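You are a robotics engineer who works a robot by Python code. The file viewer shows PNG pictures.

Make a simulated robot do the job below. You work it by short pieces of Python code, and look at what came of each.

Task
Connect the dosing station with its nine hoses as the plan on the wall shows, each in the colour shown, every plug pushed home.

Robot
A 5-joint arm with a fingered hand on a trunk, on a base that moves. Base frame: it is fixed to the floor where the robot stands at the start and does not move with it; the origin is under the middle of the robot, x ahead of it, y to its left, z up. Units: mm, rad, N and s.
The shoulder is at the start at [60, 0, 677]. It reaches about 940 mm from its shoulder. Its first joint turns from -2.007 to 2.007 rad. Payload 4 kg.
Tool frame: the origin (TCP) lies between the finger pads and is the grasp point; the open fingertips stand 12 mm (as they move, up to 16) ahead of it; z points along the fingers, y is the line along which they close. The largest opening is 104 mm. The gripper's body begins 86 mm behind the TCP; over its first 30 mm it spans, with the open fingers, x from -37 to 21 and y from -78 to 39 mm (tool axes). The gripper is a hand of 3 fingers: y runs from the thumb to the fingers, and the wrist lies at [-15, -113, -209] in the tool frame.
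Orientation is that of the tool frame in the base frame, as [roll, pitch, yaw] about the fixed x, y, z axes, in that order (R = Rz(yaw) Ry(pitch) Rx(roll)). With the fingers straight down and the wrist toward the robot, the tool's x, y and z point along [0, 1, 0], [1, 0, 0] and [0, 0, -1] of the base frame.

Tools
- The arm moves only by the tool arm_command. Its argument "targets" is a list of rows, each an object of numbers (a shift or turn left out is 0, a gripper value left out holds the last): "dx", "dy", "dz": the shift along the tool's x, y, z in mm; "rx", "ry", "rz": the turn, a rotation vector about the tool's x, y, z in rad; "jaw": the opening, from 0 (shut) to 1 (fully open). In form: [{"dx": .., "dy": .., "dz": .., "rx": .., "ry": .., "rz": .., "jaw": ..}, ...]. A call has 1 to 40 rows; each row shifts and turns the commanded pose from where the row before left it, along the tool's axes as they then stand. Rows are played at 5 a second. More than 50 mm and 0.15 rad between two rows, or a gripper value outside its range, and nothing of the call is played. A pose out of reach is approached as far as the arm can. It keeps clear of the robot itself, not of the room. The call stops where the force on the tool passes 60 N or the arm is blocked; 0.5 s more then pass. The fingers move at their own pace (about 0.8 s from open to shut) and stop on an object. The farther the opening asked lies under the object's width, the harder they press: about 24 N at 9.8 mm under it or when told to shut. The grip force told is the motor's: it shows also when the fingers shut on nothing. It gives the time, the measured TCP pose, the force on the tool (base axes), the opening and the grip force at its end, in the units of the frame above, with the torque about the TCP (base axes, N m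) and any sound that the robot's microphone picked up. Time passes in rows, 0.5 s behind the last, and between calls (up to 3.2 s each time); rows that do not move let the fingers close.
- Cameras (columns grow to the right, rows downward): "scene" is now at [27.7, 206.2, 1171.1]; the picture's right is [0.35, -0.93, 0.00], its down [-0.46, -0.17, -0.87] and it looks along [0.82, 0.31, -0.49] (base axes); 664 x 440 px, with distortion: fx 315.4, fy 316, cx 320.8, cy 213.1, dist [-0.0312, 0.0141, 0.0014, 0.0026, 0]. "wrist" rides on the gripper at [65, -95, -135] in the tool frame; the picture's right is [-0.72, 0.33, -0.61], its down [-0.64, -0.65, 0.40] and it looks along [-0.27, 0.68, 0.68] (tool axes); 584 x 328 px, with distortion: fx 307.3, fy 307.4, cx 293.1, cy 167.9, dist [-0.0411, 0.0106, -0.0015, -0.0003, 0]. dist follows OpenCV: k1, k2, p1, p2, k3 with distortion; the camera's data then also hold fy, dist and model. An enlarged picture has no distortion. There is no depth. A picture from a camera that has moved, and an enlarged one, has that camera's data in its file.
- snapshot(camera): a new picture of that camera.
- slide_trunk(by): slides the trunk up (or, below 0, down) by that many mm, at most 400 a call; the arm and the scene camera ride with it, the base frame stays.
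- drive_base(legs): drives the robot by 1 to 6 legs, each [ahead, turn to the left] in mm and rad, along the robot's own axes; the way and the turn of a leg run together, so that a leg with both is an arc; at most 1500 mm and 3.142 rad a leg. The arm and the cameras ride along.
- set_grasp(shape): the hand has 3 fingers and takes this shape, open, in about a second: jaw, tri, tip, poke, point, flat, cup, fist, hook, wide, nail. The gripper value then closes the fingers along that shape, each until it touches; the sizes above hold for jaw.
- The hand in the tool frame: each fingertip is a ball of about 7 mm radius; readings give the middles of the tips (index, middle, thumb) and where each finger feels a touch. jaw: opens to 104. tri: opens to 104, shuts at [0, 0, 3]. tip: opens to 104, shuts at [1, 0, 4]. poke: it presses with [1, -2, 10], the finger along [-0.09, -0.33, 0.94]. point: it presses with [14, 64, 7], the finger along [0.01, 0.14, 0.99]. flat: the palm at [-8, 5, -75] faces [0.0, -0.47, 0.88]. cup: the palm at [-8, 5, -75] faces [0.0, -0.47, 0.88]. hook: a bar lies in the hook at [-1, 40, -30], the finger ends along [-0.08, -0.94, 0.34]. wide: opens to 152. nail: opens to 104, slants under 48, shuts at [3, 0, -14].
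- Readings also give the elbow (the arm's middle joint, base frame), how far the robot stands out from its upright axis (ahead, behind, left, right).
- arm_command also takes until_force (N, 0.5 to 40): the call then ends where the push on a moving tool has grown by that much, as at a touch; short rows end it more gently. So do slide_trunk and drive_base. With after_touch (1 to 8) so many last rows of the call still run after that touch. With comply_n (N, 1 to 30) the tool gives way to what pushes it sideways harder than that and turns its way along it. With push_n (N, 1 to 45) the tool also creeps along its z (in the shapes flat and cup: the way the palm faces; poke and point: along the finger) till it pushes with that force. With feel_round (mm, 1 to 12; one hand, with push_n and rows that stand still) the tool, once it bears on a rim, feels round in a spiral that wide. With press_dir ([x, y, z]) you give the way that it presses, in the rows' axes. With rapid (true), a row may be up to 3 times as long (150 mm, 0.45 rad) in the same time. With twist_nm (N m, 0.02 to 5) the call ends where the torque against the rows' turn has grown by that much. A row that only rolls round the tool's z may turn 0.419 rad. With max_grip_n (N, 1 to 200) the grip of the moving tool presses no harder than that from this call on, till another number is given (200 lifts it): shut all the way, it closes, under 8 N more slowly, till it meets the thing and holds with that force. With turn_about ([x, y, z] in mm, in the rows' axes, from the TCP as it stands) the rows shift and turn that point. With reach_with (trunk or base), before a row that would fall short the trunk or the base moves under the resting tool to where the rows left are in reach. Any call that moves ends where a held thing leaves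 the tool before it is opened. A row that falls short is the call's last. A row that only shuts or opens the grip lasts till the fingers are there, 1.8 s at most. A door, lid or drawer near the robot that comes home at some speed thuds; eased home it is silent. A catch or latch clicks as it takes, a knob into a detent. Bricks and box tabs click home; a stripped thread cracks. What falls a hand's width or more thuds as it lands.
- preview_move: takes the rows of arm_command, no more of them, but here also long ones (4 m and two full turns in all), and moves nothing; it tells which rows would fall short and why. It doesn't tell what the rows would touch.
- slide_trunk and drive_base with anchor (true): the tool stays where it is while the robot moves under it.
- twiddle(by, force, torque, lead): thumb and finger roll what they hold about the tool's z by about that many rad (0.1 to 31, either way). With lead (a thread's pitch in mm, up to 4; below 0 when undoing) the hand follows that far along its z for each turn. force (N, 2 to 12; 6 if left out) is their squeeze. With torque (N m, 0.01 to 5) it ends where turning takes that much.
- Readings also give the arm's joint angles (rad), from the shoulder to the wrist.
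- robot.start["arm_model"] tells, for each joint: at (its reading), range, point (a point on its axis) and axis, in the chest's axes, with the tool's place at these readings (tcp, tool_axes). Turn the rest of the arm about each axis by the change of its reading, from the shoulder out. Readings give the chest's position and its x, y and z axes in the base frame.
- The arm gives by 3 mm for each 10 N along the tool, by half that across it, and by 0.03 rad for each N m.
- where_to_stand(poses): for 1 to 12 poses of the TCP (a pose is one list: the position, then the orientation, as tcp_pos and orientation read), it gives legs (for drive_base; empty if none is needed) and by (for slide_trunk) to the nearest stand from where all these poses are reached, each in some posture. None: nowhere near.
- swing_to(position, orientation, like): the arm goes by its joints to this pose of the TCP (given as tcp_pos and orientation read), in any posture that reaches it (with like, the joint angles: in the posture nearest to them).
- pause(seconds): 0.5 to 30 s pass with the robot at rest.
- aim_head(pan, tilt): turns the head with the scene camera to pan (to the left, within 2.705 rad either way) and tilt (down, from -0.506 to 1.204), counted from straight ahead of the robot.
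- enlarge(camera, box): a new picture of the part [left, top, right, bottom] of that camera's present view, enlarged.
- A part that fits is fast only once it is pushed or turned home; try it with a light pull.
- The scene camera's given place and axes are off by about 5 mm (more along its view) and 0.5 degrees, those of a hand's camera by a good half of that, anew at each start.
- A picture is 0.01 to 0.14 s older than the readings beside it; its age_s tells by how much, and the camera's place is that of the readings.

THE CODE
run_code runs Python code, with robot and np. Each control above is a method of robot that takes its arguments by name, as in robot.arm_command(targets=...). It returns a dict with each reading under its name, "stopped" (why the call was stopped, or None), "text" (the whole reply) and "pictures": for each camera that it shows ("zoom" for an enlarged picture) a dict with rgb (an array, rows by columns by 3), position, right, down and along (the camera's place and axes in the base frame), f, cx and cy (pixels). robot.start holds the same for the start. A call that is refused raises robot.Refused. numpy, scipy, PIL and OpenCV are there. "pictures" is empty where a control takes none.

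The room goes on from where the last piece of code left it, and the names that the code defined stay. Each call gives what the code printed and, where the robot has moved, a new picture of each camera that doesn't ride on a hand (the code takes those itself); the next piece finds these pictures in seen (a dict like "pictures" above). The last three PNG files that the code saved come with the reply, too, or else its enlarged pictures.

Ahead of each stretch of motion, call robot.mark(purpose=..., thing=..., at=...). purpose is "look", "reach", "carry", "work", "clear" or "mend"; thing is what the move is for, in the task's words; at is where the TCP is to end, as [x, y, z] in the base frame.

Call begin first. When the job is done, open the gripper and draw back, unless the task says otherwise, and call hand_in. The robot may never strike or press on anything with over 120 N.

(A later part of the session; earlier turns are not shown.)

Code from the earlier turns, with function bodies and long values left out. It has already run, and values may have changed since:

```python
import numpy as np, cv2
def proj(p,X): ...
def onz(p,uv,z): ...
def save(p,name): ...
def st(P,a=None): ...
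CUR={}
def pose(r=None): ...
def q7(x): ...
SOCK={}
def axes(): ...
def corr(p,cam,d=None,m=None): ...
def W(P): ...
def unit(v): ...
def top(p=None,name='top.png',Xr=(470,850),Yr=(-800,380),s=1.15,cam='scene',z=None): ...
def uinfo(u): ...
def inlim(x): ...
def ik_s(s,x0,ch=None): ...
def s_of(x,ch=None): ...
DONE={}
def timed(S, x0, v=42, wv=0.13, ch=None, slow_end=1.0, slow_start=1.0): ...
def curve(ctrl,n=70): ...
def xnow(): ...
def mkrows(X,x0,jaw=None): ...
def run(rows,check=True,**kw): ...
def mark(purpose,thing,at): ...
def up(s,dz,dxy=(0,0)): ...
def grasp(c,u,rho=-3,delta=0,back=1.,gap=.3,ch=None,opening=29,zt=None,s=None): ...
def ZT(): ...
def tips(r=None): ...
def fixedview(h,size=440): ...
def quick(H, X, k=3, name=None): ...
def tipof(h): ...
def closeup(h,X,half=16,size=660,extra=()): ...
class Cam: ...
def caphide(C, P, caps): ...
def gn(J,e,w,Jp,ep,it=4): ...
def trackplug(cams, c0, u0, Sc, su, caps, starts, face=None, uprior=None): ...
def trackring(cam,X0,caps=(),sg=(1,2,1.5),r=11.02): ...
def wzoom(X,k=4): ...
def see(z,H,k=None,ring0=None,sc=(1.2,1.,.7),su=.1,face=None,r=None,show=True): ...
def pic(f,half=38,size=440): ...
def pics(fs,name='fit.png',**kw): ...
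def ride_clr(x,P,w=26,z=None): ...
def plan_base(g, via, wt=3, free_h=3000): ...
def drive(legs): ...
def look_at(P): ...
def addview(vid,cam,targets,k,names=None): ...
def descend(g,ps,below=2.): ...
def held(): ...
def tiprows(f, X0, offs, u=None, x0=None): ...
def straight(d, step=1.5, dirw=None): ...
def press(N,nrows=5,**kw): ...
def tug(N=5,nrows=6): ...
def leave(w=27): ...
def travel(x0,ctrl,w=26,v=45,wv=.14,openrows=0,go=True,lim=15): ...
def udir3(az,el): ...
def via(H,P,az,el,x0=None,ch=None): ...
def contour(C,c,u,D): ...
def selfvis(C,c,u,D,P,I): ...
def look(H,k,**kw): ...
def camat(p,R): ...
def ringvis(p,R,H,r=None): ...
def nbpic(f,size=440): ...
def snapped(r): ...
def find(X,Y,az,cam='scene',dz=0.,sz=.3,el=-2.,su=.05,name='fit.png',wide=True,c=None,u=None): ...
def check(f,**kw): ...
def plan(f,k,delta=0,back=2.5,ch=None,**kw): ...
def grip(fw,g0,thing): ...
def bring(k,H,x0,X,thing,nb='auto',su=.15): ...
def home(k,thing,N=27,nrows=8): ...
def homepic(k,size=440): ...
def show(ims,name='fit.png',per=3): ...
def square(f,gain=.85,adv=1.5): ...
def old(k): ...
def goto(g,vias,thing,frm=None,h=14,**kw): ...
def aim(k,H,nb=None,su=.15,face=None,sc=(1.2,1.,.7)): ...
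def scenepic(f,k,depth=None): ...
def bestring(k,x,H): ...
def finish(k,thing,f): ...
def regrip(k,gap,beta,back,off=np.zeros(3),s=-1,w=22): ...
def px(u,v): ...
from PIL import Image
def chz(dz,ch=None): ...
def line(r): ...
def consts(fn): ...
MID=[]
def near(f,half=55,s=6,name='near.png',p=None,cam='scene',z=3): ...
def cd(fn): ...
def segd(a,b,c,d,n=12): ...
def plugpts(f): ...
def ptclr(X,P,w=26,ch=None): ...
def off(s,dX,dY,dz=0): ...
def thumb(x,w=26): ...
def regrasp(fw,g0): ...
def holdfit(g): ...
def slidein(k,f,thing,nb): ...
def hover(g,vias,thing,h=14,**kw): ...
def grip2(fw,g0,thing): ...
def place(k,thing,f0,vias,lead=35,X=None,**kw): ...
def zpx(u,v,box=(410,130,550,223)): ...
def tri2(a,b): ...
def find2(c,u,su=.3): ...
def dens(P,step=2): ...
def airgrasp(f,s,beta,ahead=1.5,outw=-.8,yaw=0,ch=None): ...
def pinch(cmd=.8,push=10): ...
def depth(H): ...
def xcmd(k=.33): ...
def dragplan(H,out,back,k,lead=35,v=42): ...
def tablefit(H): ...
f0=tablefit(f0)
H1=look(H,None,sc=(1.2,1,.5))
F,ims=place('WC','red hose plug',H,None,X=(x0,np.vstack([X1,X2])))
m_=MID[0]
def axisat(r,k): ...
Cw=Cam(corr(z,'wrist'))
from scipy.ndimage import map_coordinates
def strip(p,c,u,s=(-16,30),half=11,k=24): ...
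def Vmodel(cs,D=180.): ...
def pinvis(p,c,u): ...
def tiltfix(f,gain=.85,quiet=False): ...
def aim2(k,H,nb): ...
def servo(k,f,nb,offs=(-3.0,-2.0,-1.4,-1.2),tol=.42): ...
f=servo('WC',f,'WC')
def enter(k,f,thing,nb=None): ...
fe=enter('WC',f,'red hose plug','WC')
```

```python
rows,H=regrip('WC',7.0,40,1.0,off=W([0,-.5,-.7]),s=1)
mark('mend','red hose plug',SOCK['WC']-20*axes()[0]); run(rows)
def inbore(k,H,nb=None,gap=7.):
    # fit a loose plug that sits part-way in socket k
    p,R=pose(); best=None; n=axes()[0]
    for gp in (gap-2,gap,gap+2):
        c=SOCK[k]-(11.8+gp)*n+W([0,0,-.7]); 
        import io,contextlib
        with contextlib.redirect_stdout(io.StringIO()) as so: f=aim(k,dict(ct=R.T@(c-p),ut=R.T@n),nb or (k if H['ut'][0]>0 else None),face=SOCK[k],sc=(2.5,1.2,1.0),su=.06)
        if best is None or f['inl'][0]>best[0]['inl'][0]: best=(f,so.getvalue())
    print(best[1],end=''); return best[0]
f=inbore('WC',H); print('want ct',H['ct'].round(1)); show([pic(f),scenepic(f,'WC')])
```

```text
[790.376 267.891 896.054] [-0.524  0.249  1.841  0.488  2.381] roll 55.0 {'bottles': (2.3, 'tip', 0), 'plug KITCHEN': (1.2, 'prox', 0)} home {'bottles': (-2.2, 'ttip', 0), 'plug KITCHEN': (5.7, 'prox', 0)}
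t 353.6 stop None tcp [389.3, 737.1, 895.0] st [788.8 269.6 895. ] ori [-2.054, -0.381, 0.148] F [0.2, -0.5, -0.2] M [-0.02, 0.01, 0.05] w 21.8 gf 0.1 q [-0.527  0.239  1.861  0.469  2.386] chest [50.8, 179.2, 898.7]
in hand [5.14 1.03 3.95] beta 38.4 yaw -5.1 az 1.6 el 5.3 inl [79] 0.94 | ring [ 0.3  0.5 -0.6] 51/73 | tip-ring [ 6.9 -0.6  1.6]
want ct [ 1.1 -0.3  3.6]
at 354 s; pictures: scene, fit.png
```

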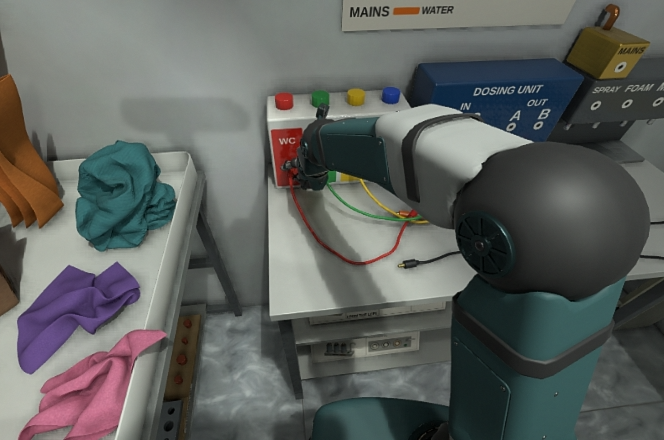

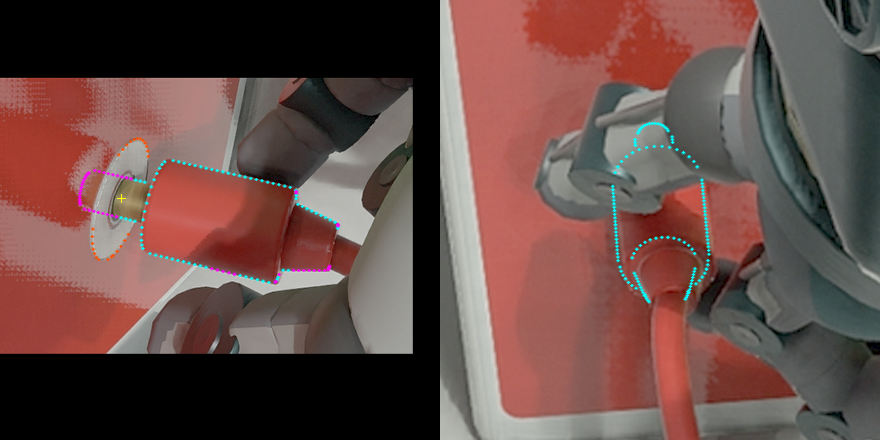

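```python
def shift(dw,jaw=None):
    x0=xnow(); x1=ik_s(np.r_[s_of(x0)[:3]+dw,s_of(x0)[3:]],x0); return mkrows([x1],x0,jaw)
def reclose(k,f,back=1.5,inward=.5):
    p,R=f['pose']; n=axes()[0]; ring=f['ring']['X']; c,u=f['c'].copy(),f['u']
    # slide the fit along the view ray till the pin passes through the bore's mouth
    v=unit(c-f['pics'][0]['position']); m=c+u*((ring-c)@n)/(u@n); vv=v-(v@n)*n
    if f['ut'][0]>0: c=c-.8*v*((m-ring)@vv)/(vv@vv)
    ut=R.T@u; nn=unit(np.cross(ut,[0,1,0])); nn*=np.sign(nn[2])
    d=c-back*u-(p+R@(np.array([.4,-.5,3.4])-inward*nn)); lat=(ring-c); lat-=(lat@n)*n
    print('   move',st(d).round(1),'then square',st(lat).round(1))
    run(shift(d)+[dict(jaw=.8/104)],check=False); tips()
    return lat,dict(ct=R.T@(c-p-d),ut=ut)
lat,H=reclose('WC',f)
run(shift(lat),check=False)
f=aim('WC',H,'WC',face=SOCK['WC'],sc=(1.5,1,.7),su=.06); depth(f); show([pic(f)])
```

```text
move [ 2.7 -2.3 -1. ] then square [0.  0.9 1.6]
t 355.0 stop None tcp [392.4, 738.3, 893.2] st [791.9 268.4 893.2] ori [-2.059, -0.382, 0.151] F [-1.9, 2.3, 1.1] M [0.0, 0.02, 0.0] w 11.3 gf 23.9 q [-0.522  0.248  1.852  0.469  2.381] chest [50.6, 179.5, 898.7]
  > touch: [[1.7, 7.3, 2.1], -, [0.0, -8.6, 2.5]]
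   tips [0.8, 12.2, 3.5] [-0.7, -12.9, 2.9] mid [-9.6, -4.1, -52.4]
t 355.5 stop None tcp [391.9, 738.7, 893.6] st [791.8 269.  893.6] ori [-2.061, -0.382, 0.153] F [-0.4, 1.4, -1.0] M [0.01, -0.05, 0.01] w 11.3 gf 24.4 q [-0.524  0.248  1.85   0.473  2.382] chest [50.8, 179.5, 898.7]
  > touch: [[1.5, 9.2, 3.2], -, [0.9, -7.6, 2.2]]
in hand [2.27 1.16 3.43] beta 38.2 yaw -6.6 az 2.3 el 6.5 inl [40] 0.98 | ring [ 0.2 -0.2  0.6] 44/75 | tip-ring [ 7.4  0.7 -0.8]
   m [-0.8 -0.7] axis-tp -1.13 gf 24.4
at 355 s; pictures: scene, fit.png
```

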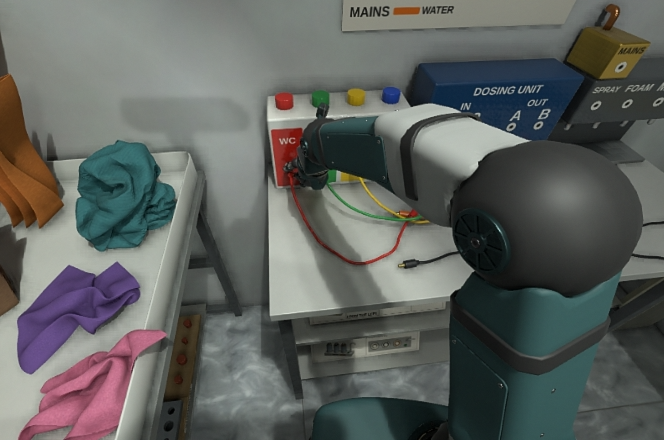

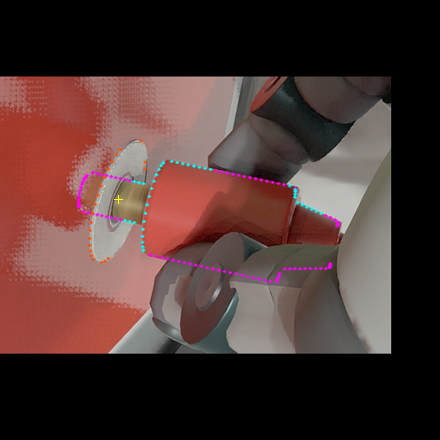

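```python
def press2(N,nrows,dw=None):
    p,R=pose(); d=[float(v) for v in R.T@axes()[0]]
    rows=(shift(dw) if dw is not None else [])+[dict() for _ in range(nrows)]
    r=run(rows,check=False,push_n=N,press_dir=d); tips(); return r
def seat(k,thing,dw=None,N=25):
    mark('work',thing,SOCK[k]-12*axes()[0]); ok=snapped(press2(N,7,dw))
    if not ok and held(): ok=snapped(press2(N+2,4))
    if not ok: print('NO SNAP'); return False
    tug(4,6); mark('clear',thing,pose()[0]); run([dict(jaw=.25)],check=False); DONE[k]=thing; return True
ok=seat('WC','red hose plug',W([0,.4,1.7]))
show([homepic('WC'),scenepic(dict(c=SOCK['WC']-20*axes()[0]),'WC',12.9)]); print(list(DONE))
```

```text
t 357.5 stop None tcp [397.8, 743.9, 895.9] st [799.6 268.7 895.9] ori [-2.072, -0.378, 0.155] F [-14.8, -13.2, 0.0] M [-0.04, 0.14, -0.05] w 11.5 gf 24.7 q [-0.518  0.272  1.806  0.503  2.379] chest [50.4, 179.3, 898.5]
  > mean force: [-13.38, -11.67, -1.73]
  > touch: [[-0.2, 9.9, 2.3], -, [-4.8, -6.2, 0.9]]
   tips [0.4, 13.3, 3.8] [-6.0, -11.2, 1.6] mid [-9.2, -2.1, -58.6]
t 358.6 stop None tcp [399.6, 746.0, 896.9] st [802.4 269.  896.9] ori [-2.071, -0.377, 0.152] F [-14.9, -13.2, 0.1] M [-0.1, 0.17, -0.06] w 11.5 gf 24.0 q [-0.518  0.283  1.792  0.508  2.379] chest [50.3, 179.2, 898.5]
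  > mean force: [-15.03, -14.15, -0.47]
  > touch: [[-0.1, 8.6, 3.2], -, [-6.8, -5.9, 0.8]]
   tips [0.4, 13.3, 3.8] [-8.3, -9.8, 0.7] mid [-9.2, -2.1, -58.6]
NO SNAP
['GLASS', '4', 'SINKS', '3', 'KITCHEN', '2']
at 359 s; pictures: scene, fit.png
```

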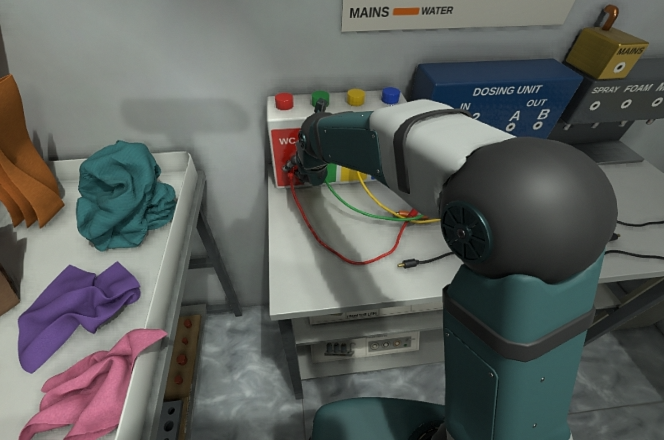

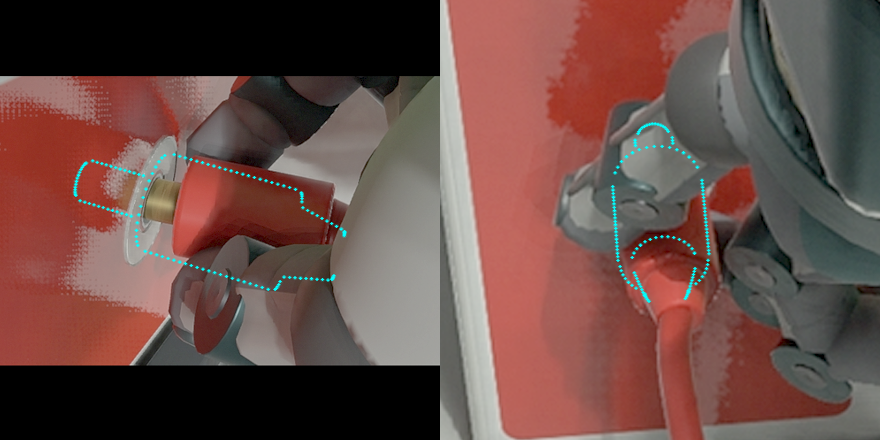

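```python
def presswig(N,dws,nstill=3):
    x0=xnow(); s0=s_of(x0); X=[ik_s(np.r_[s0[:3]+W(d),s0[3:]],x0) for d in dws]
    p,R=pose(); d=[float(v) for v in R.T@axes()[0]]
    r=run(mkrows(X,x0)+[dict() for _ in range(nstill)],check=False,push_n=N,press_dir=d); tips(); print('   F station',np.round(np.array(axes())@np.array(r['force']),1)); return r
r=presswig(23,[(0,1.3,.6),(0,2.6,1.2),(0,3.8,1.8)],2)
show([homepic('WC'),scenepic(dict(c=SOCK['WC']-20*axes()[0]),'WC',12.9)]); print(snapped(r))
```

```text
t 359.8 stop None tcp [399.6, 747.6, 895.8] st [803.5 270.2 895.8] ori [-2.074, -0.372, 0.154] F [-13.4, -20.1, -2.4] M [-0.18, 0.18, -0.08] w 11.5 gf 24.1 q [-0.52   0.288  1.782  0.518  2.382] chest [50.7, 178.9, 898.5]
  > mean force: [-12.61, -18.33, -3.04]
  > touch: [[0.1, 10.9, 4.5], -, [-6.8, -5.1, -0.4]]
   tips [-0.2, 13.7, 4.6] [-8.1, -9.0, 0.6] mid [-9.2, -2.1, -58.6]
   F station [-23.5  -5.4  -2.4]
False
at 360 s; pictures: scene, fit.png
```

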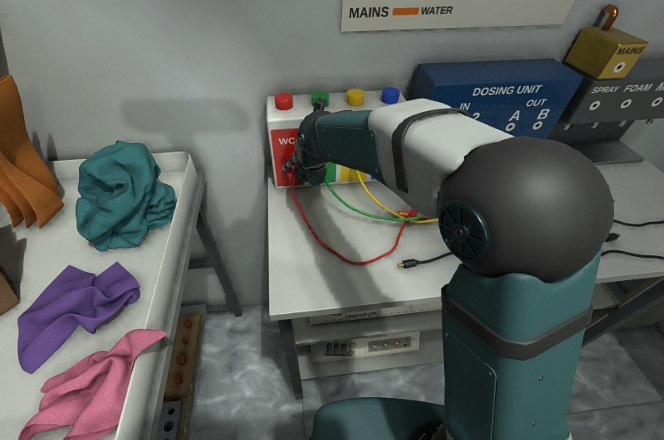

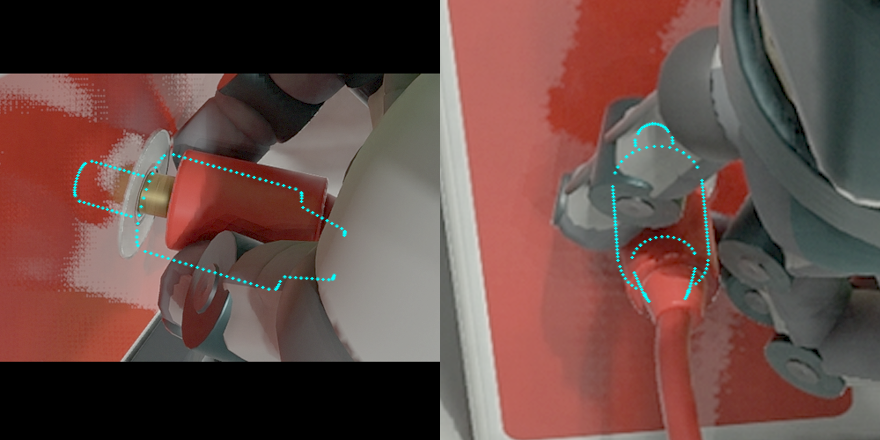

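```python
f=inbore('WC',H,gap=6)
z=wzoom(SOCK['WC']-12*axes()[0],6); save(np.vstack([strip(corr(z,'wrist'),f['c'],f['u'],s=(-20,28),half=14,k=20)]),'z.png')
for b in (42,48,54):
    rows,H_=regrip('WC',6.3,b,10,off=W([0,-.5,-.7]),s=1,w=24)
```

```text
in hand [-5.66  2.51 -5.41] beta 40.7 yaw -4.7 az 3.0 el 2.8 inl [34] 1.00 | ring [ 1.2 -1.3  0.5] 38/70 | tip-ring [ 7.5  0.5 -0. ]
[782.004 267.926 895.954] [-0.531  0.218  1.898  0.434  2.423] roll 57.0 {'bottles': (2.1, 'ttip', 0), 'plug KITCHEN': (9.3, 'prox', 0)} home {'bottles': (6.8, 'ttip', 0)}
[781.804 268.07  895.664] [-0.539  0.199  1.968  0.304  2.545] roll 62.0 {'bottles': (2.1, 'ttip', 0), 'plug KITCHEN': (9.7, 'prox', 0)} home {'bottles': (6.7, 'ttip', 0)}
[781.631 268.263 895.377] [-0.548  0.189  2.028  0.179  2.682] roll 68.0 {'bottles': (1.5, 'ttip', 0), 'plug KITCHEN': (9.5, 'prox', 0)} home {'bottles': (6.7, 'ttip', 0)}
at 360 s; pictures: z.png
```

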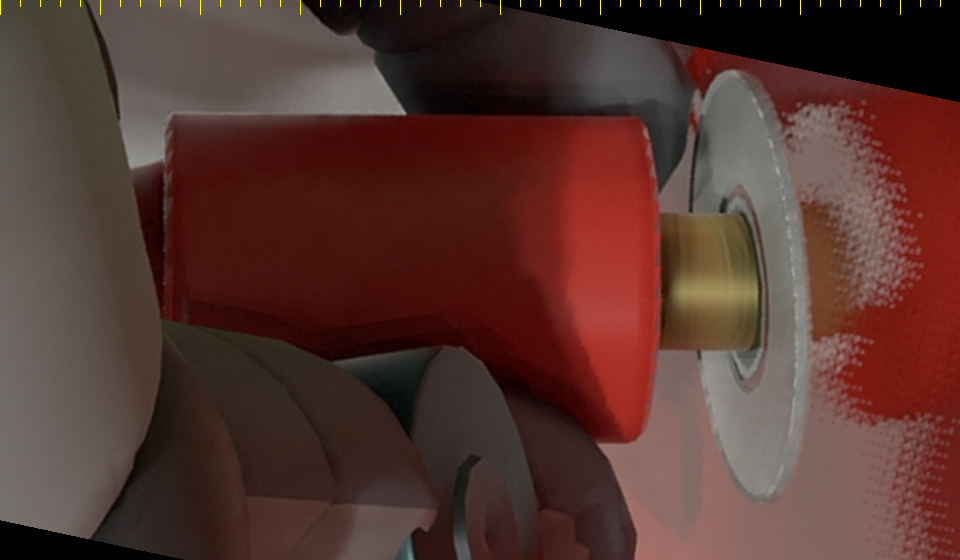

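```python
rows,H=regrip('WC',6.3,42,18.5,off=W([0,-.8,-2.5]),s=1,w=24)
mark('mend','red hose plug',SOCK['WC']-36*axes()[0]); run(rows)
f=inbore('WC',H); print('want ct',H['ct'].round(1)); show([pic(f),scenepic(f,'WC')])
```

```text
[773.504 267.624 894.148] [-0.535  0.198  1.931  0.42   2.428] roll 57.0 {'bottles': (2.3, 'ttip', 0), 'plug KITCHEN': (9.4, 'prox', 0)} home {}
t 363.0 stop None tcp [375.6, 726.0, 895.7] st [771.2 270.9 895.7] ori [-2.011, -0.385, 0.112] F [0.4, -0.7, 0.2] M [-0.01, -0.05, 0.02] w 24.0 gf 0.1 q [-0.539  0.187  1.944  0.4    2.428] chest [50.0, 180.1, 897.8]
in hand [17.15  0.97 15.04] beta 41.9 yaw 2.5 az -1.0 el -1.4 inl [109] 0.92 | ring [-0.8 -0.2 -0.2] 41/69 | tip-ring [ 7.1  0.  -0.4]
want ct [14.  -0.3 15.4]
at 363 s; pictures: scene, fit.png
```

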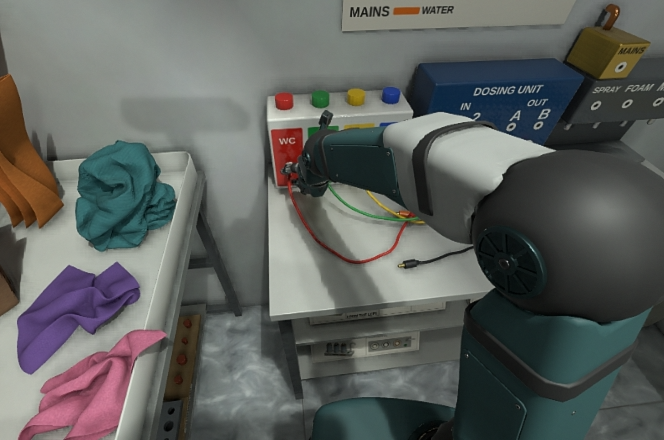

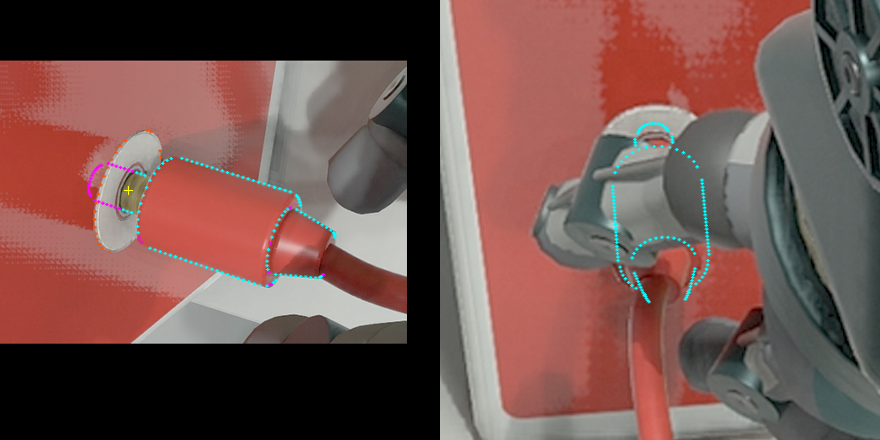

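```python
lat,H=reclose('WC',f,back=18.0,inward=.3)
f=inbore('WC',H); show([pic(f),scenepic(f,'WC')]); print(np.round(np.array(axes())@np.array(CUR['force']),1))
```

```text
move [ 2.2 -2.3  0.9] then square [ 0.  -0.4 -0.4]
t 364.9 stop None tcp [379.7, 725.2, 895.3] st [773.6 267.5 895.3] ori [-2.013, -0.381, 0.103] F [0.1, -3.1, -0.2] M [-0.04, 0.0, -0.07] w 2.7 gf 5.2 q [-0.534  0.188  1.941  0.407  2.433] chest [49.9, 180.0, 897.8]
  > touch: [[3.8, 3.6, 7.4], -, [0.8, -5.2, 4.7]]
   tips [4.3, 7.4, 4.0] [0.8, -10.9, 3.2] mid [-9.9, -3.3, -53.4]
in hand [14.5  -1.07 16.86] beta 39.5 yaw 1.3 az -3.0 el 0.7 inl [53] 1.00 | ring [ 0.2 -1.   0.3] 43/66 | tip-ring [ 8.3 -0.1 -0.1]
[-2.1 -2.3 -0.2]
at 365 s; pictures: scene, fit.png
```

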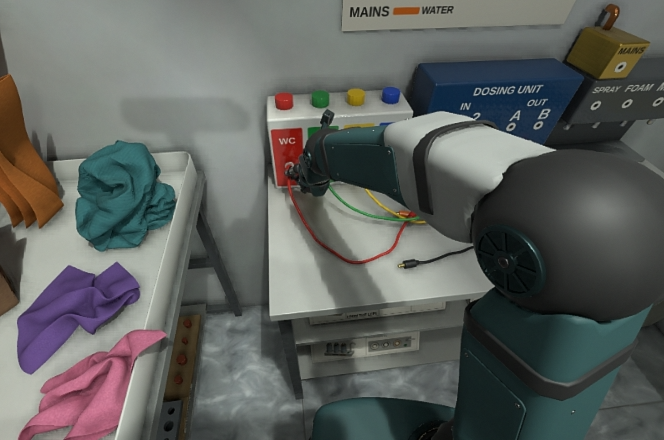

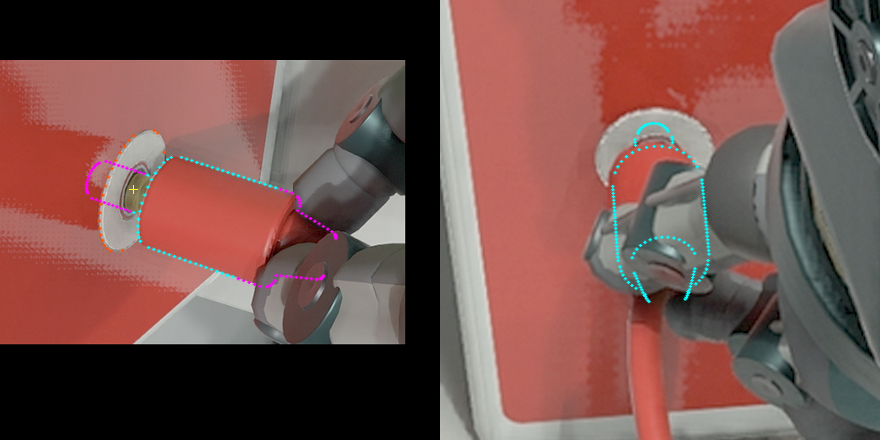

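```python
run([dict(jaw=0)],check=False); tips()
ok=held() and seat('WC','red hose plug',None,N=32)
show([homepic('WC'),scenepic(dict(c=SOCK['WC']-20*axes()[0]),'WC',12.9)]); print(list(DONE))
```

```text
t 365.7 stop None tcp [380.2, 725.7, 897.3] st [774.3 267.6 897.3] ori [-2.011, -0.383, 0.101] F [0.2, -1.8, 0.9] M [-0.01, 0.03, -0.03] w 1.0 gf 7.6 q [-0.534  0.188  1.941  0.405  2.431] chest [50.0, 180.0, 897.8]
  > mean force: [0.56, -2.44, -0.08]
  > touch: [[2.2, 2.9, 6.3], -, [0.3, -4.2, 5.3]]
   tips [1.4, 7.0, 3.9] [0.4, -10.8, 3.4] mid [-9.9, -3.3, -53.4]
t 367.6 stop None tcp [385.6, 729.6, 898.1] st [780.9 266.7 898.1] ori [-2.02, -0.377, 0.106] F [-13.2, -22.3, 0.9] M [-0.14, 0.13, -0.02] w 0.1 gf 13.0 q [-0.529  0.215  1.904  0.428  2.426] chest [50.1, 177.6, 899.5]
  > mean force: [-11.88, -17.26, 0.25]
  > touch: [[1.5, 6.7, 7.2], -, [-1.4, -3.5, 4.1]]
   tips [1.0, 7.8, 5.2] [-1.4, -9.1, 3.3] mid [-9.9, -3.3, -53.4]
t 368.9 stop None tcp [386.8, 730.3, 897.0] st [782.3 266.4 897. ] ori [-2.023, -0.376, 0.107] F [-15.9, -25.6, 2.3] M [-0.16, 0.12, -0.04] w 0.1 gf 6.4 q [-0.527  0.22   1.895  0.433  2.426] chest [49.9, 177.2, 899.5]
  > mean force: [-15.79, -26.27, 1.37]
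  > touch: [[2.2, 7.1, 7.5], -, [-1.9, -4.4, 4.2]]
  > heard: snap
   tips [1.0, 7.8, 5.2] [-1.4, -9.1, 3.3] mid [-9.5, -2.6, -56.7]
t 370.2 stop None tcp [382.3, 726.9, 897.4] st [776.7 267.  897.4] ori [-2.005, -0.382, 0.099] F [7.0, -2.0, 0.5] M [0.01, -0.06, -0.08] w 0.1 gf 4.5 q [-0.534  0.192  1.936  0.401  2.433] chest [51.5, 179.3, 898.8]
  > mean force: [0.94, -8.29, 0.8]
  > touch: [[0.8, 1.9, 6.5], -, [0.0, -4.9, 6.8]]
   tips [1.0, 4.7, 4.3] [1.3, -9.8, 4.2] mid [-9.1, -3.8, -52.5]
    pull 3.7
t 372.5 stop None tcp [383.5, 727.1, 896.8] st [777.7 266.3 896.8] ori [-2.007, -0.385, 0.098] F [0.9, 0.1, 0.3] M [0.03, 0.03, 0.01] w 27.0 gf 0.1 q [-0.529  0.194  1.934  0.403  2.429] chest [50.4, 179.0, 898.4]
  > mean force: [0.52, -0.89, 0.11]
['GLASS', '4', 'SINKS', '3', 'KITCHEN', '2', 'WC']
at 373 s; pictures: scene, fit.png
```

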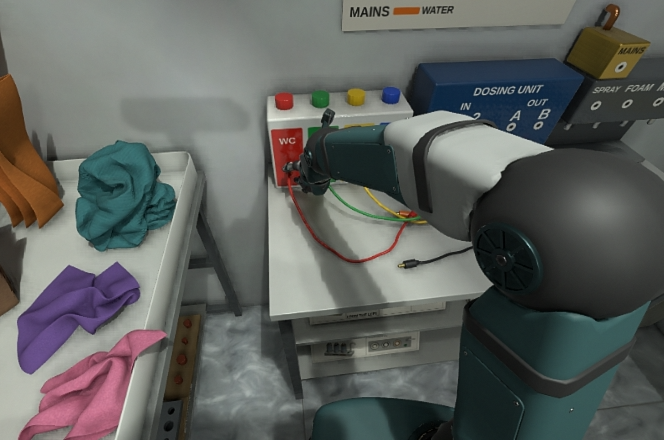

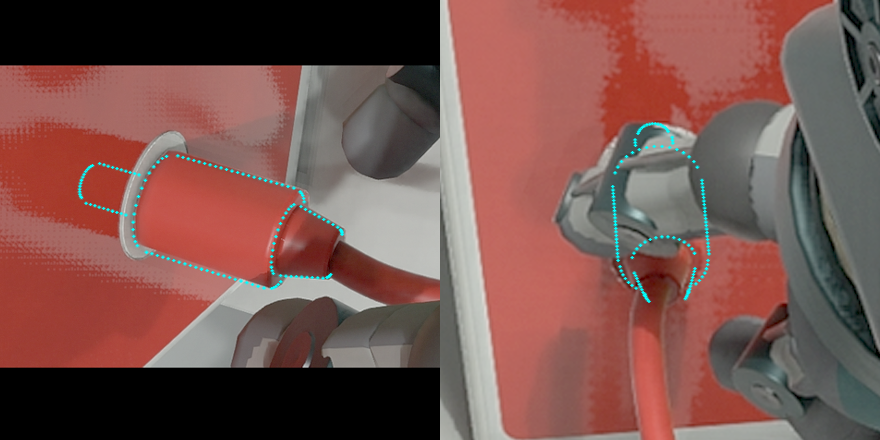

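```python
z=robot.enlarge(camera='scene',box=[340,185,460,265])['pictures']['zoom']; Image.fromarray(np.clip(255*(z['rgb']/255.)**.75,0,255).astype(np.uint8)).resize((1328,880),Image.LANCZOS).save('z.png')
top(Xr=(480,850),Yr=(-200,340),s=2.0); print(px(410,213))
```

```text
[688.433  -0.928 829.676]
at 373 s; pictures: z.png, top.png
```

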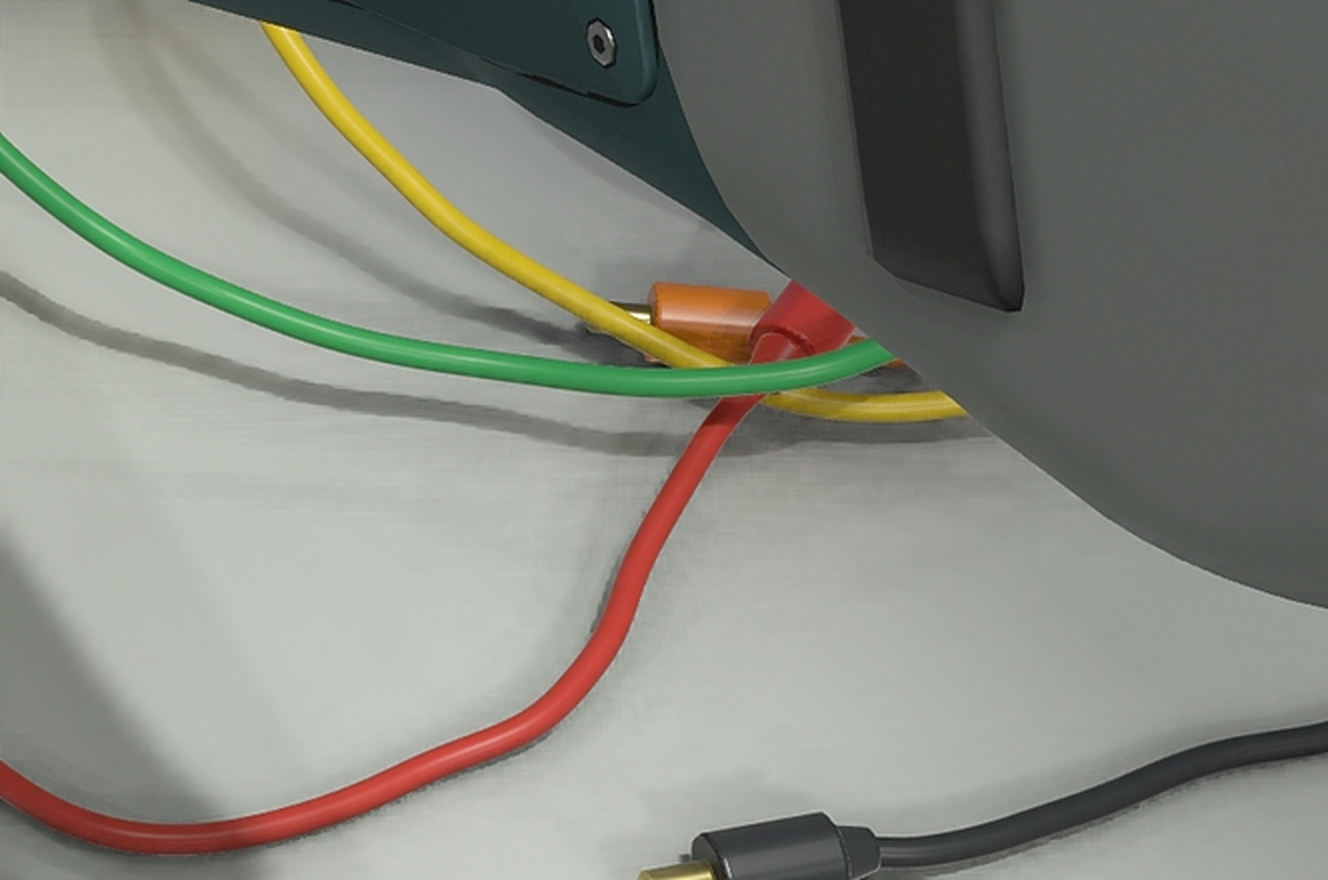

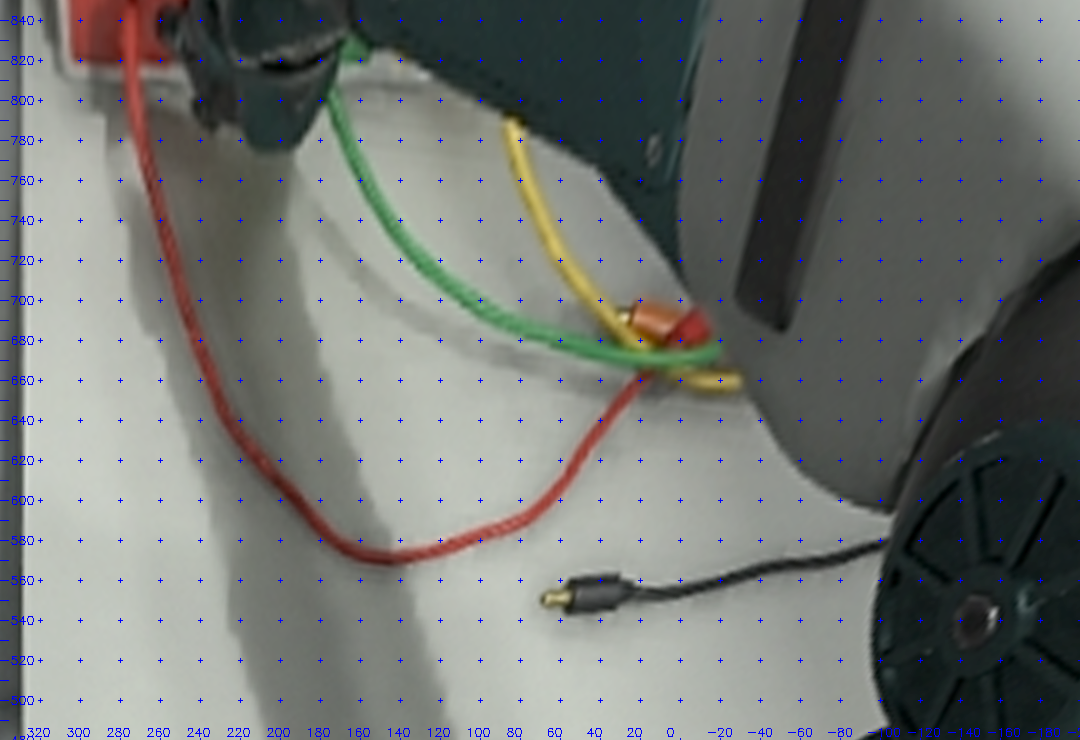

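```python
gh=grasp(W((645,30,829.7)),udir3(-62,0),delta=0,back=0,gap=0,opening=26,s=-1); print(gh['x'].round(2),gh['beta'],gh['ok'])
sg=s_of(gh['x']); x0,s0,s1=leave()
sv=off(sg,5,5,62)
ctrl=[s0,s0+np.r_[W((-12,-20,26)),0,0],np.r_[W((715,170,950)),s0[3:]+.45*(sv-s0)[3:]],np.r_[W((665,70,930)),s0[3:]+.9*(sv-s0)[3:]],sv]
X=travel(x0,ctrl,go=False); print(X[-1].round(2))
assert all(inlim(x) for x in X)
mark('mend','red hose',sv[:3]); travel(x0,ctrl)
w=robot.snapshot(camera='wrist')['pictures']['wrist']; Image.fromarray(np.clip(255*(w['rgb']/255.)**.75,0,255).astype(np.uint8)).resize((1168,656),Image.LANCZOS).save('z.png')
top(Xr=(480,850),Yr=(-200,340),s=2.0)
```

```text
[-0.14 -0.1   2.43  0.01 -0.75] 29.4 True
rows 25 lim True {'plug WC': (7.7, 'ttip', 0)}
[-0.16 -0.2   2.32  0.22 -0.75]
rows 25 lim True {'plug WC': (7.7, 'ttip', 0)}
t 377.8 stop None tcp [446.5, 473.8, 894.2] st [649.9  38.7 894.2] ori [-3.14, 0.513, 2.835] F [0.3, 0.5, -0.2] M [0.0, -0.06, 0.0] w 27.2 gf 0.1 q [-0.161 -0.204  2.327  0.22  -0.752] chest [50.3, 178.9, 898.4]
at 378 s; pictures: scene, z.png, top.png
```

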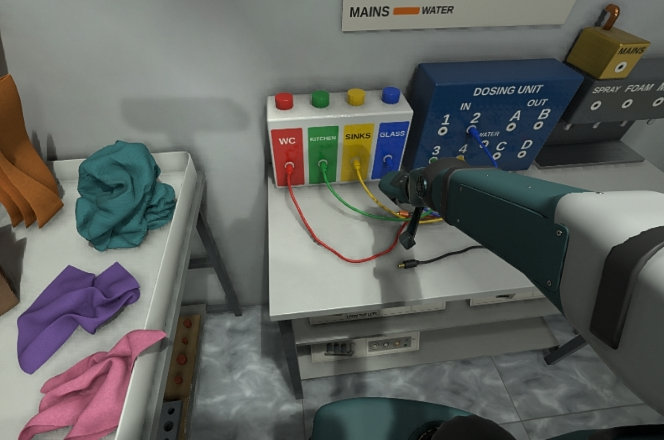

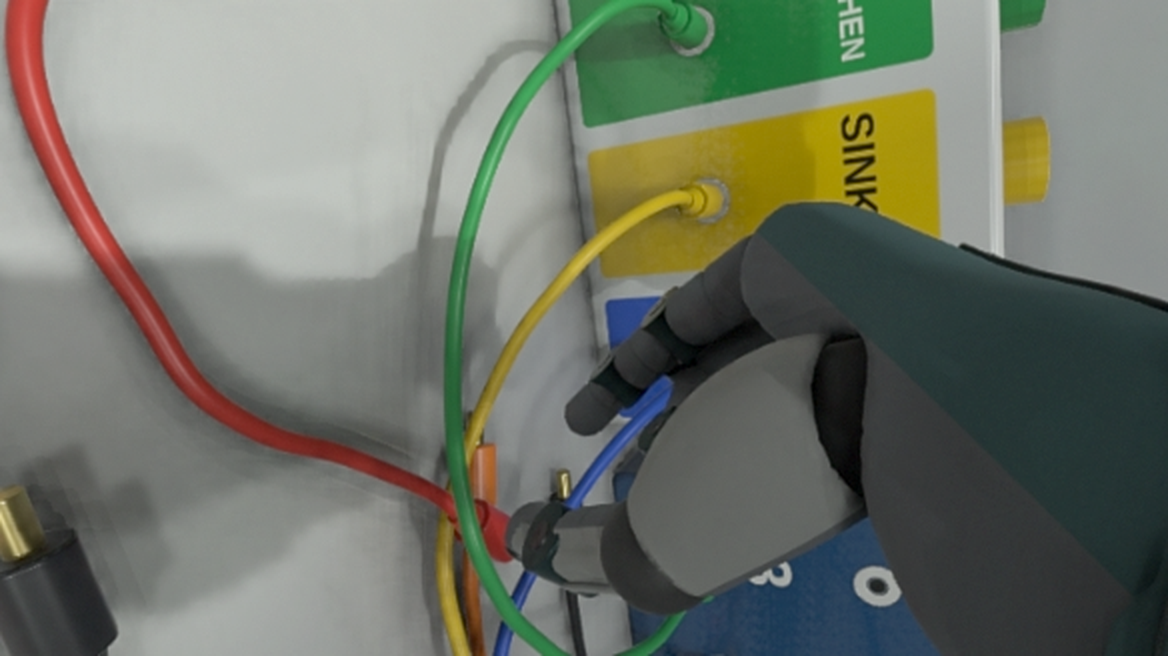

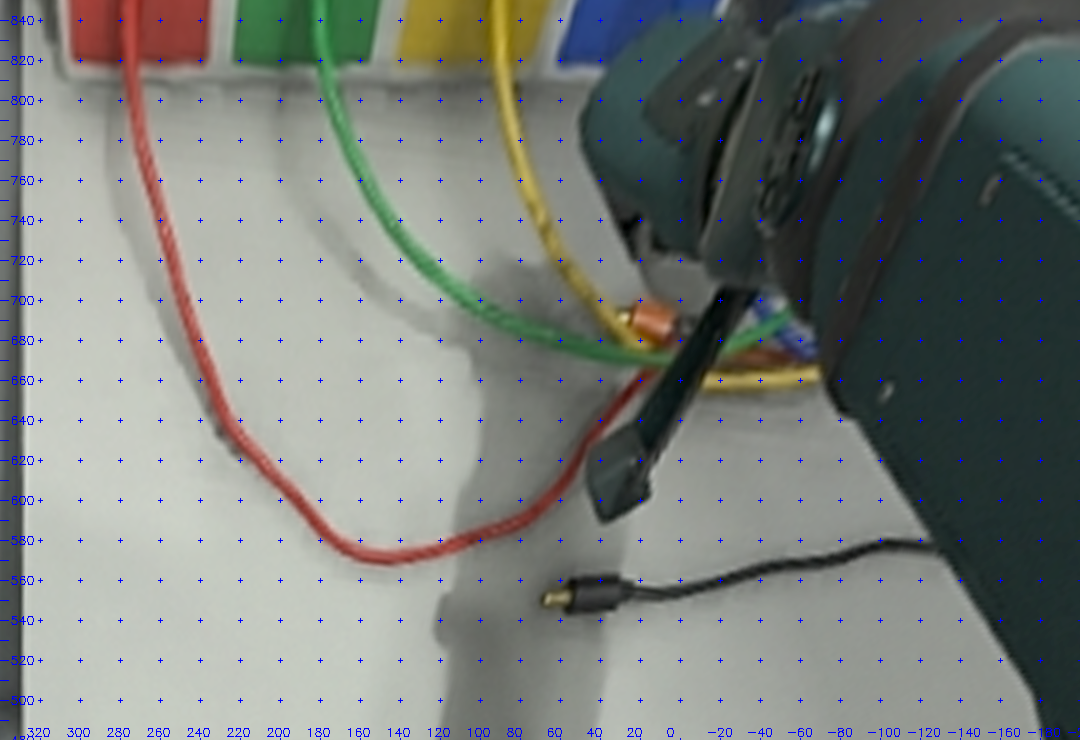

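```python
sc_=corr(robot.snapshot(camera='scene')['pictures']['scene'],'scene'); wc=corr(w,'wrist')
pl=dens([zpx(*q,box=(340,185,460,265)) for q in [(760,365),(735,405),(700,455),(660,525),(628,590),(605,650),(560,705),(500,740),(420,778),(320,820),(200,840)]],.05)
for q in [(450,503),(425,490),(400,478),(370,466),(340,455),(280,438),(225,410),(180,365),(140,305),(100,245)]:
    best=None
    for zz in np.arange(818,860,.25):
        X_=onz(wc,(q[0]/2,q[1]/2),zz); d=np.linalg.norm(pl-np.ravel(proj(sc_,X_))[:2],axis=1).min()
        if best is None or d<best[0]: best=(d,X_)
    print(q,round(best[0],2),st(best[1]).round(1))
for P_,az in (((622,45),-55),((622,45),-65),((560,95),-75),((565,95),-90),((628,40),-48),((625,40),-55)):
    gh=grasp(W((*P_,829.7)),udir3(az,0),delta=0,back=0,gap=0,opening=26,s=-1); print(P_,az,gh['x'].round(2),gh['beta'],gh['ok'])
```

```text
(450, 503) 0.01 [646.1  24.3 853.8]
(425, 490) 0.01 [633.9  34.4 856.5]
(400, 478) 0.01 [624.4  42.2 857.5]
(370, 466) 0.01 [615.8  49.2 856.8]
(340, 455) 0.01 [607.2  55.6 857. ]
(280, 438) 0.0 [595.9  63.9 851.8]
(225, 410) 0.56 [580.   76.  859.8]
(180, 365) 0.73 [595.7  81.8 818. ]
(140, 305) 0.97 [589.7  98.3 818. ]
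(100, 245) 0.87 [584.3 113.3 818. ]
(622, 45) -55 [-0.19 -0.19  2.55 -0.08 -0.87] 35.5 False
(622, 45) -65 [-0.17 -0.16  2.47  0.08 -0.65] 24.5 True
(560, 95) -75 [-0.26 -0.33  2.57  0.24 -0.3 ] 10.4 False
(565, 95) -90 [-0.23 -0.31  2.55  0.25 -0.01] 0.3 False
(628, 40) -48 [-0.19 -0.17  2.64 -0.33 -1.07] 47.4 False
(625, 40) -55 [-0.18 -0.18  2.55 -0.1  -0.89] 36.4 False
at 378 s; pictures: none, as the robot has not moved
```

```python
pts=[st(onz(sc_,zpx(*q,box=(340,185,460,265)),ZT()+4))[:2].round(1) for q in [(660,525),(628,590),(605,650)]]; print(pts)
ptw=[st(onz(wc,(q[0]/2,q[1]/2),ZT()+4))[:2].round(1) for q in [(400,478),(340,455),(280,438),(225,410)]]; print(ptw)
Pc=pts[1]
gh=grasp(W((*Pc,829.7)),udir3(-62,0),delta=0,back=0,gap=0,opening=24,s=-1); print(gh['x'].round(2),gh['beta'],gh['ok'])
ge=grasp(W((594,138,829.7)),udir3(-68,0),delta=0,back=0,gap=0,opening=24,s=-1); print(ge['x'].round(2),ge['beta'],ge['ok'])
sg=s_of(gh['x']); x0=xnow()
X=timed(curve([s_of(x0),up(sg,35),up(sg,6)],30),x0,30,.14); print(all(inlim(x) for x in X),len(X))
```

```text
[array([636.9,  38.5]), array([621.5,  49.6]), array([607.5,  58.3])]
[array([654.5,  26.6]), array([632.3,  43.8]), array([613.7,  56.1]), array([600.2,  68.6])]
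[-0.18 -0.17  2.48  0.05 -0.7 ] 26.8 True
[-0.37 -0.21  2.47  0.21 -0.31] 10.9 True
True 6
at 378 s; pictures: none, as the robot has not moved
```

```python
mark('mend','red hose',sg[:3]); run(mkrows(X,x0,22))
x1=xnow(); run(mkrows(timed(curve([s_of(x1),up(sg,-2)],12),x1,6),x1),until_force=3)
p,R=pose(); dn=[float(v) for v in R.T@[0,0,-1]]
run([dict(),dict(jaw=0)],check=False,push_n=3,press_dir=dn); tips()
Image.fromarray(wzoom(p,2.5)['rgb']).resize((1168,656),Image.LANCZOS).save('z.png')
```

```text
t 379.5 stop None tcp [416.6, 462.7, 838.8] st [620.5  51.2 838.8] ori [-3.141, 0.467, 2.815] F [-0.3, 0.2, -0.3] M [-0.01, -0.02, -0.01] w 21.5 gf 0.1 q [-0.182 -0.188  2.48   0.072 -0.698] chest [50.4, 179.0, 898.4]
t 380.6 stop None tcp [417.3, 463.0, 832.8] st [621.2  50.9 832.8] ori [-3.141, 0.467, 2.815] F [0.0, -0.1, -0.4] M [-0.02, 0.01, 0.0] w 21.5 gf 0.1 q [-0.183 -0.175  2.489  0.051 -0.698] chest [50.4, 178.9, 898.4]
t 382.1 stop None tcp [416.9, 462.9, 833.2] st [620.9  51.1 833.2] ori [-3.141, 0.467, 2.815] F [-0.3, 1.2, 2.8] M [-0.04, 0.01, 0.06] w 0.0 gf 24.0 q [-0.183 -0.175  2.489  0.051 -0.698] chest [50.2, 178.8, 898.5]
  > mean force: [0.05, 0.36, 2.71]
  > touch: [-, -, [3.5, -13.6, 12.6]]
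   tips [1.8, 6.7, 4.4] [0.2, -9.0, 4.8] mid [-9.1, -4.6, -47.0]
at 383 s; pictures: scene, z.png
```

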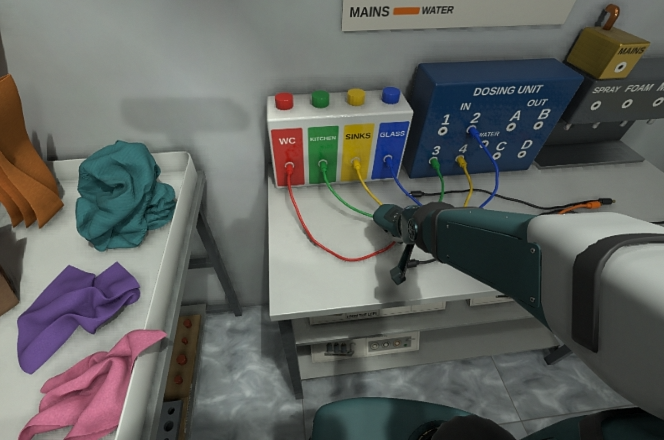

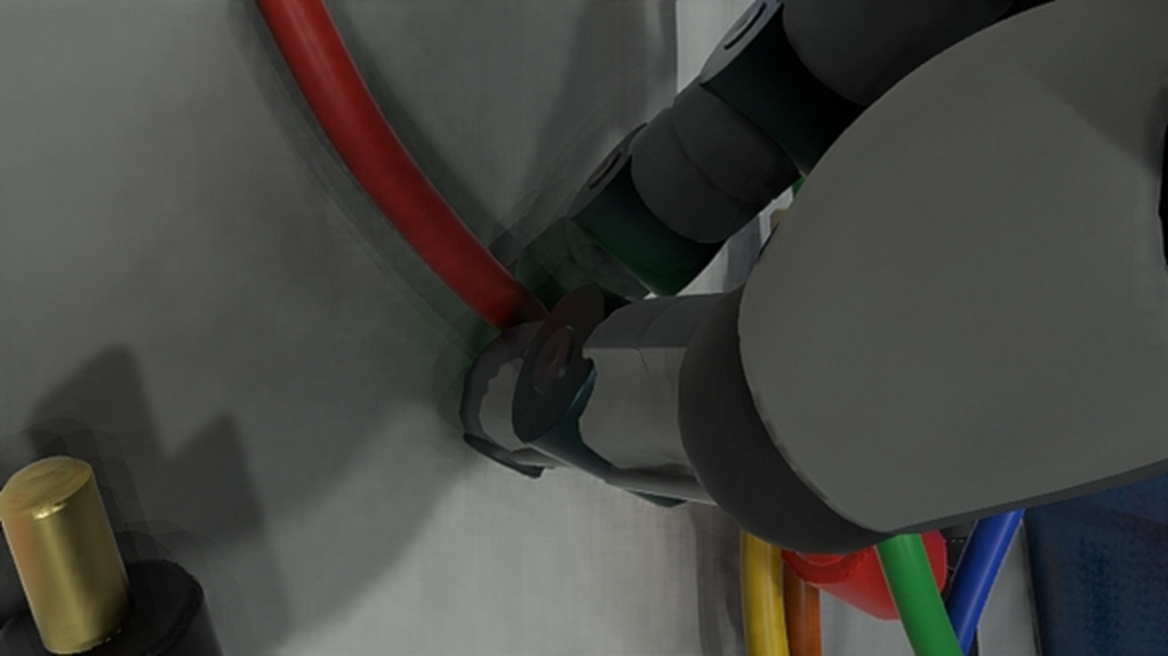

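```python
g2=grasp(W((643.5,33.5,829.7)),udir3(-58,0),delta=0,back=0,gap=0,opening=24,s=-1); s2=s_of(g2['x']); print(g2['x'].round(2),g2['ok'])
x0=xnow(); s0=s_of(x0); s2[2]=s0[2]+1.2
X=timed(curve([s0,s2],12),x0,9,.1)
run(mkrows(X,x0,14),until_force=6)
p,R=pose(); dn=[float(v) for v in R.T@[0,0,-1]]
run([dict(),dict(jaw=0)],check=False,push_n=3,press_dir=dn); tips()
Image.fromarray(wzoom(p,2.5)['rgb']).resize((1168,656),Image.LANCZOS).save('z.png')
```

```text
[-0.16 -0.12  2.47 -0.05 -0.83] True
t 384.6 stop None tcp [444.9, 467.5, 833.4] st [644.4  35.3 833.4] ori [3.137, 0.581, 2.879] F [0.3, 0.1, 0.3] M [-0.01, 0.0, 0.01] w 11.6 gf 0.1 q [-0.157 -0.113  2.47  -0.058 -0.827] chest [50.3, 178.9, 898.4]
t 385.7 stop None tcp [444.5, 467.7, 833.6] st [644.2  35.7 833.6] ori [3.137, 0.581, 2.879] F [-0.1, 0.2, 3.0] M [-0.04, -0.01, 0.02] w 0.0 gf 21.6 q [-0.159 -0.113  2.471 -0.059 -0.826] chest [50.2, 178.8, 898.5]
  > mean force: [0.03, 0.45, 2.28]
  > touch: [[3.1, 12.7, 13.5], -, [3.3, -12.3, 12.6]]
   tips [0.8, 8.9, 5.0] [-0.3, -8.4, 4.1] mid [-9.1, -4.6, -47.0]
at 386 s; pictures: scene, z.png
```

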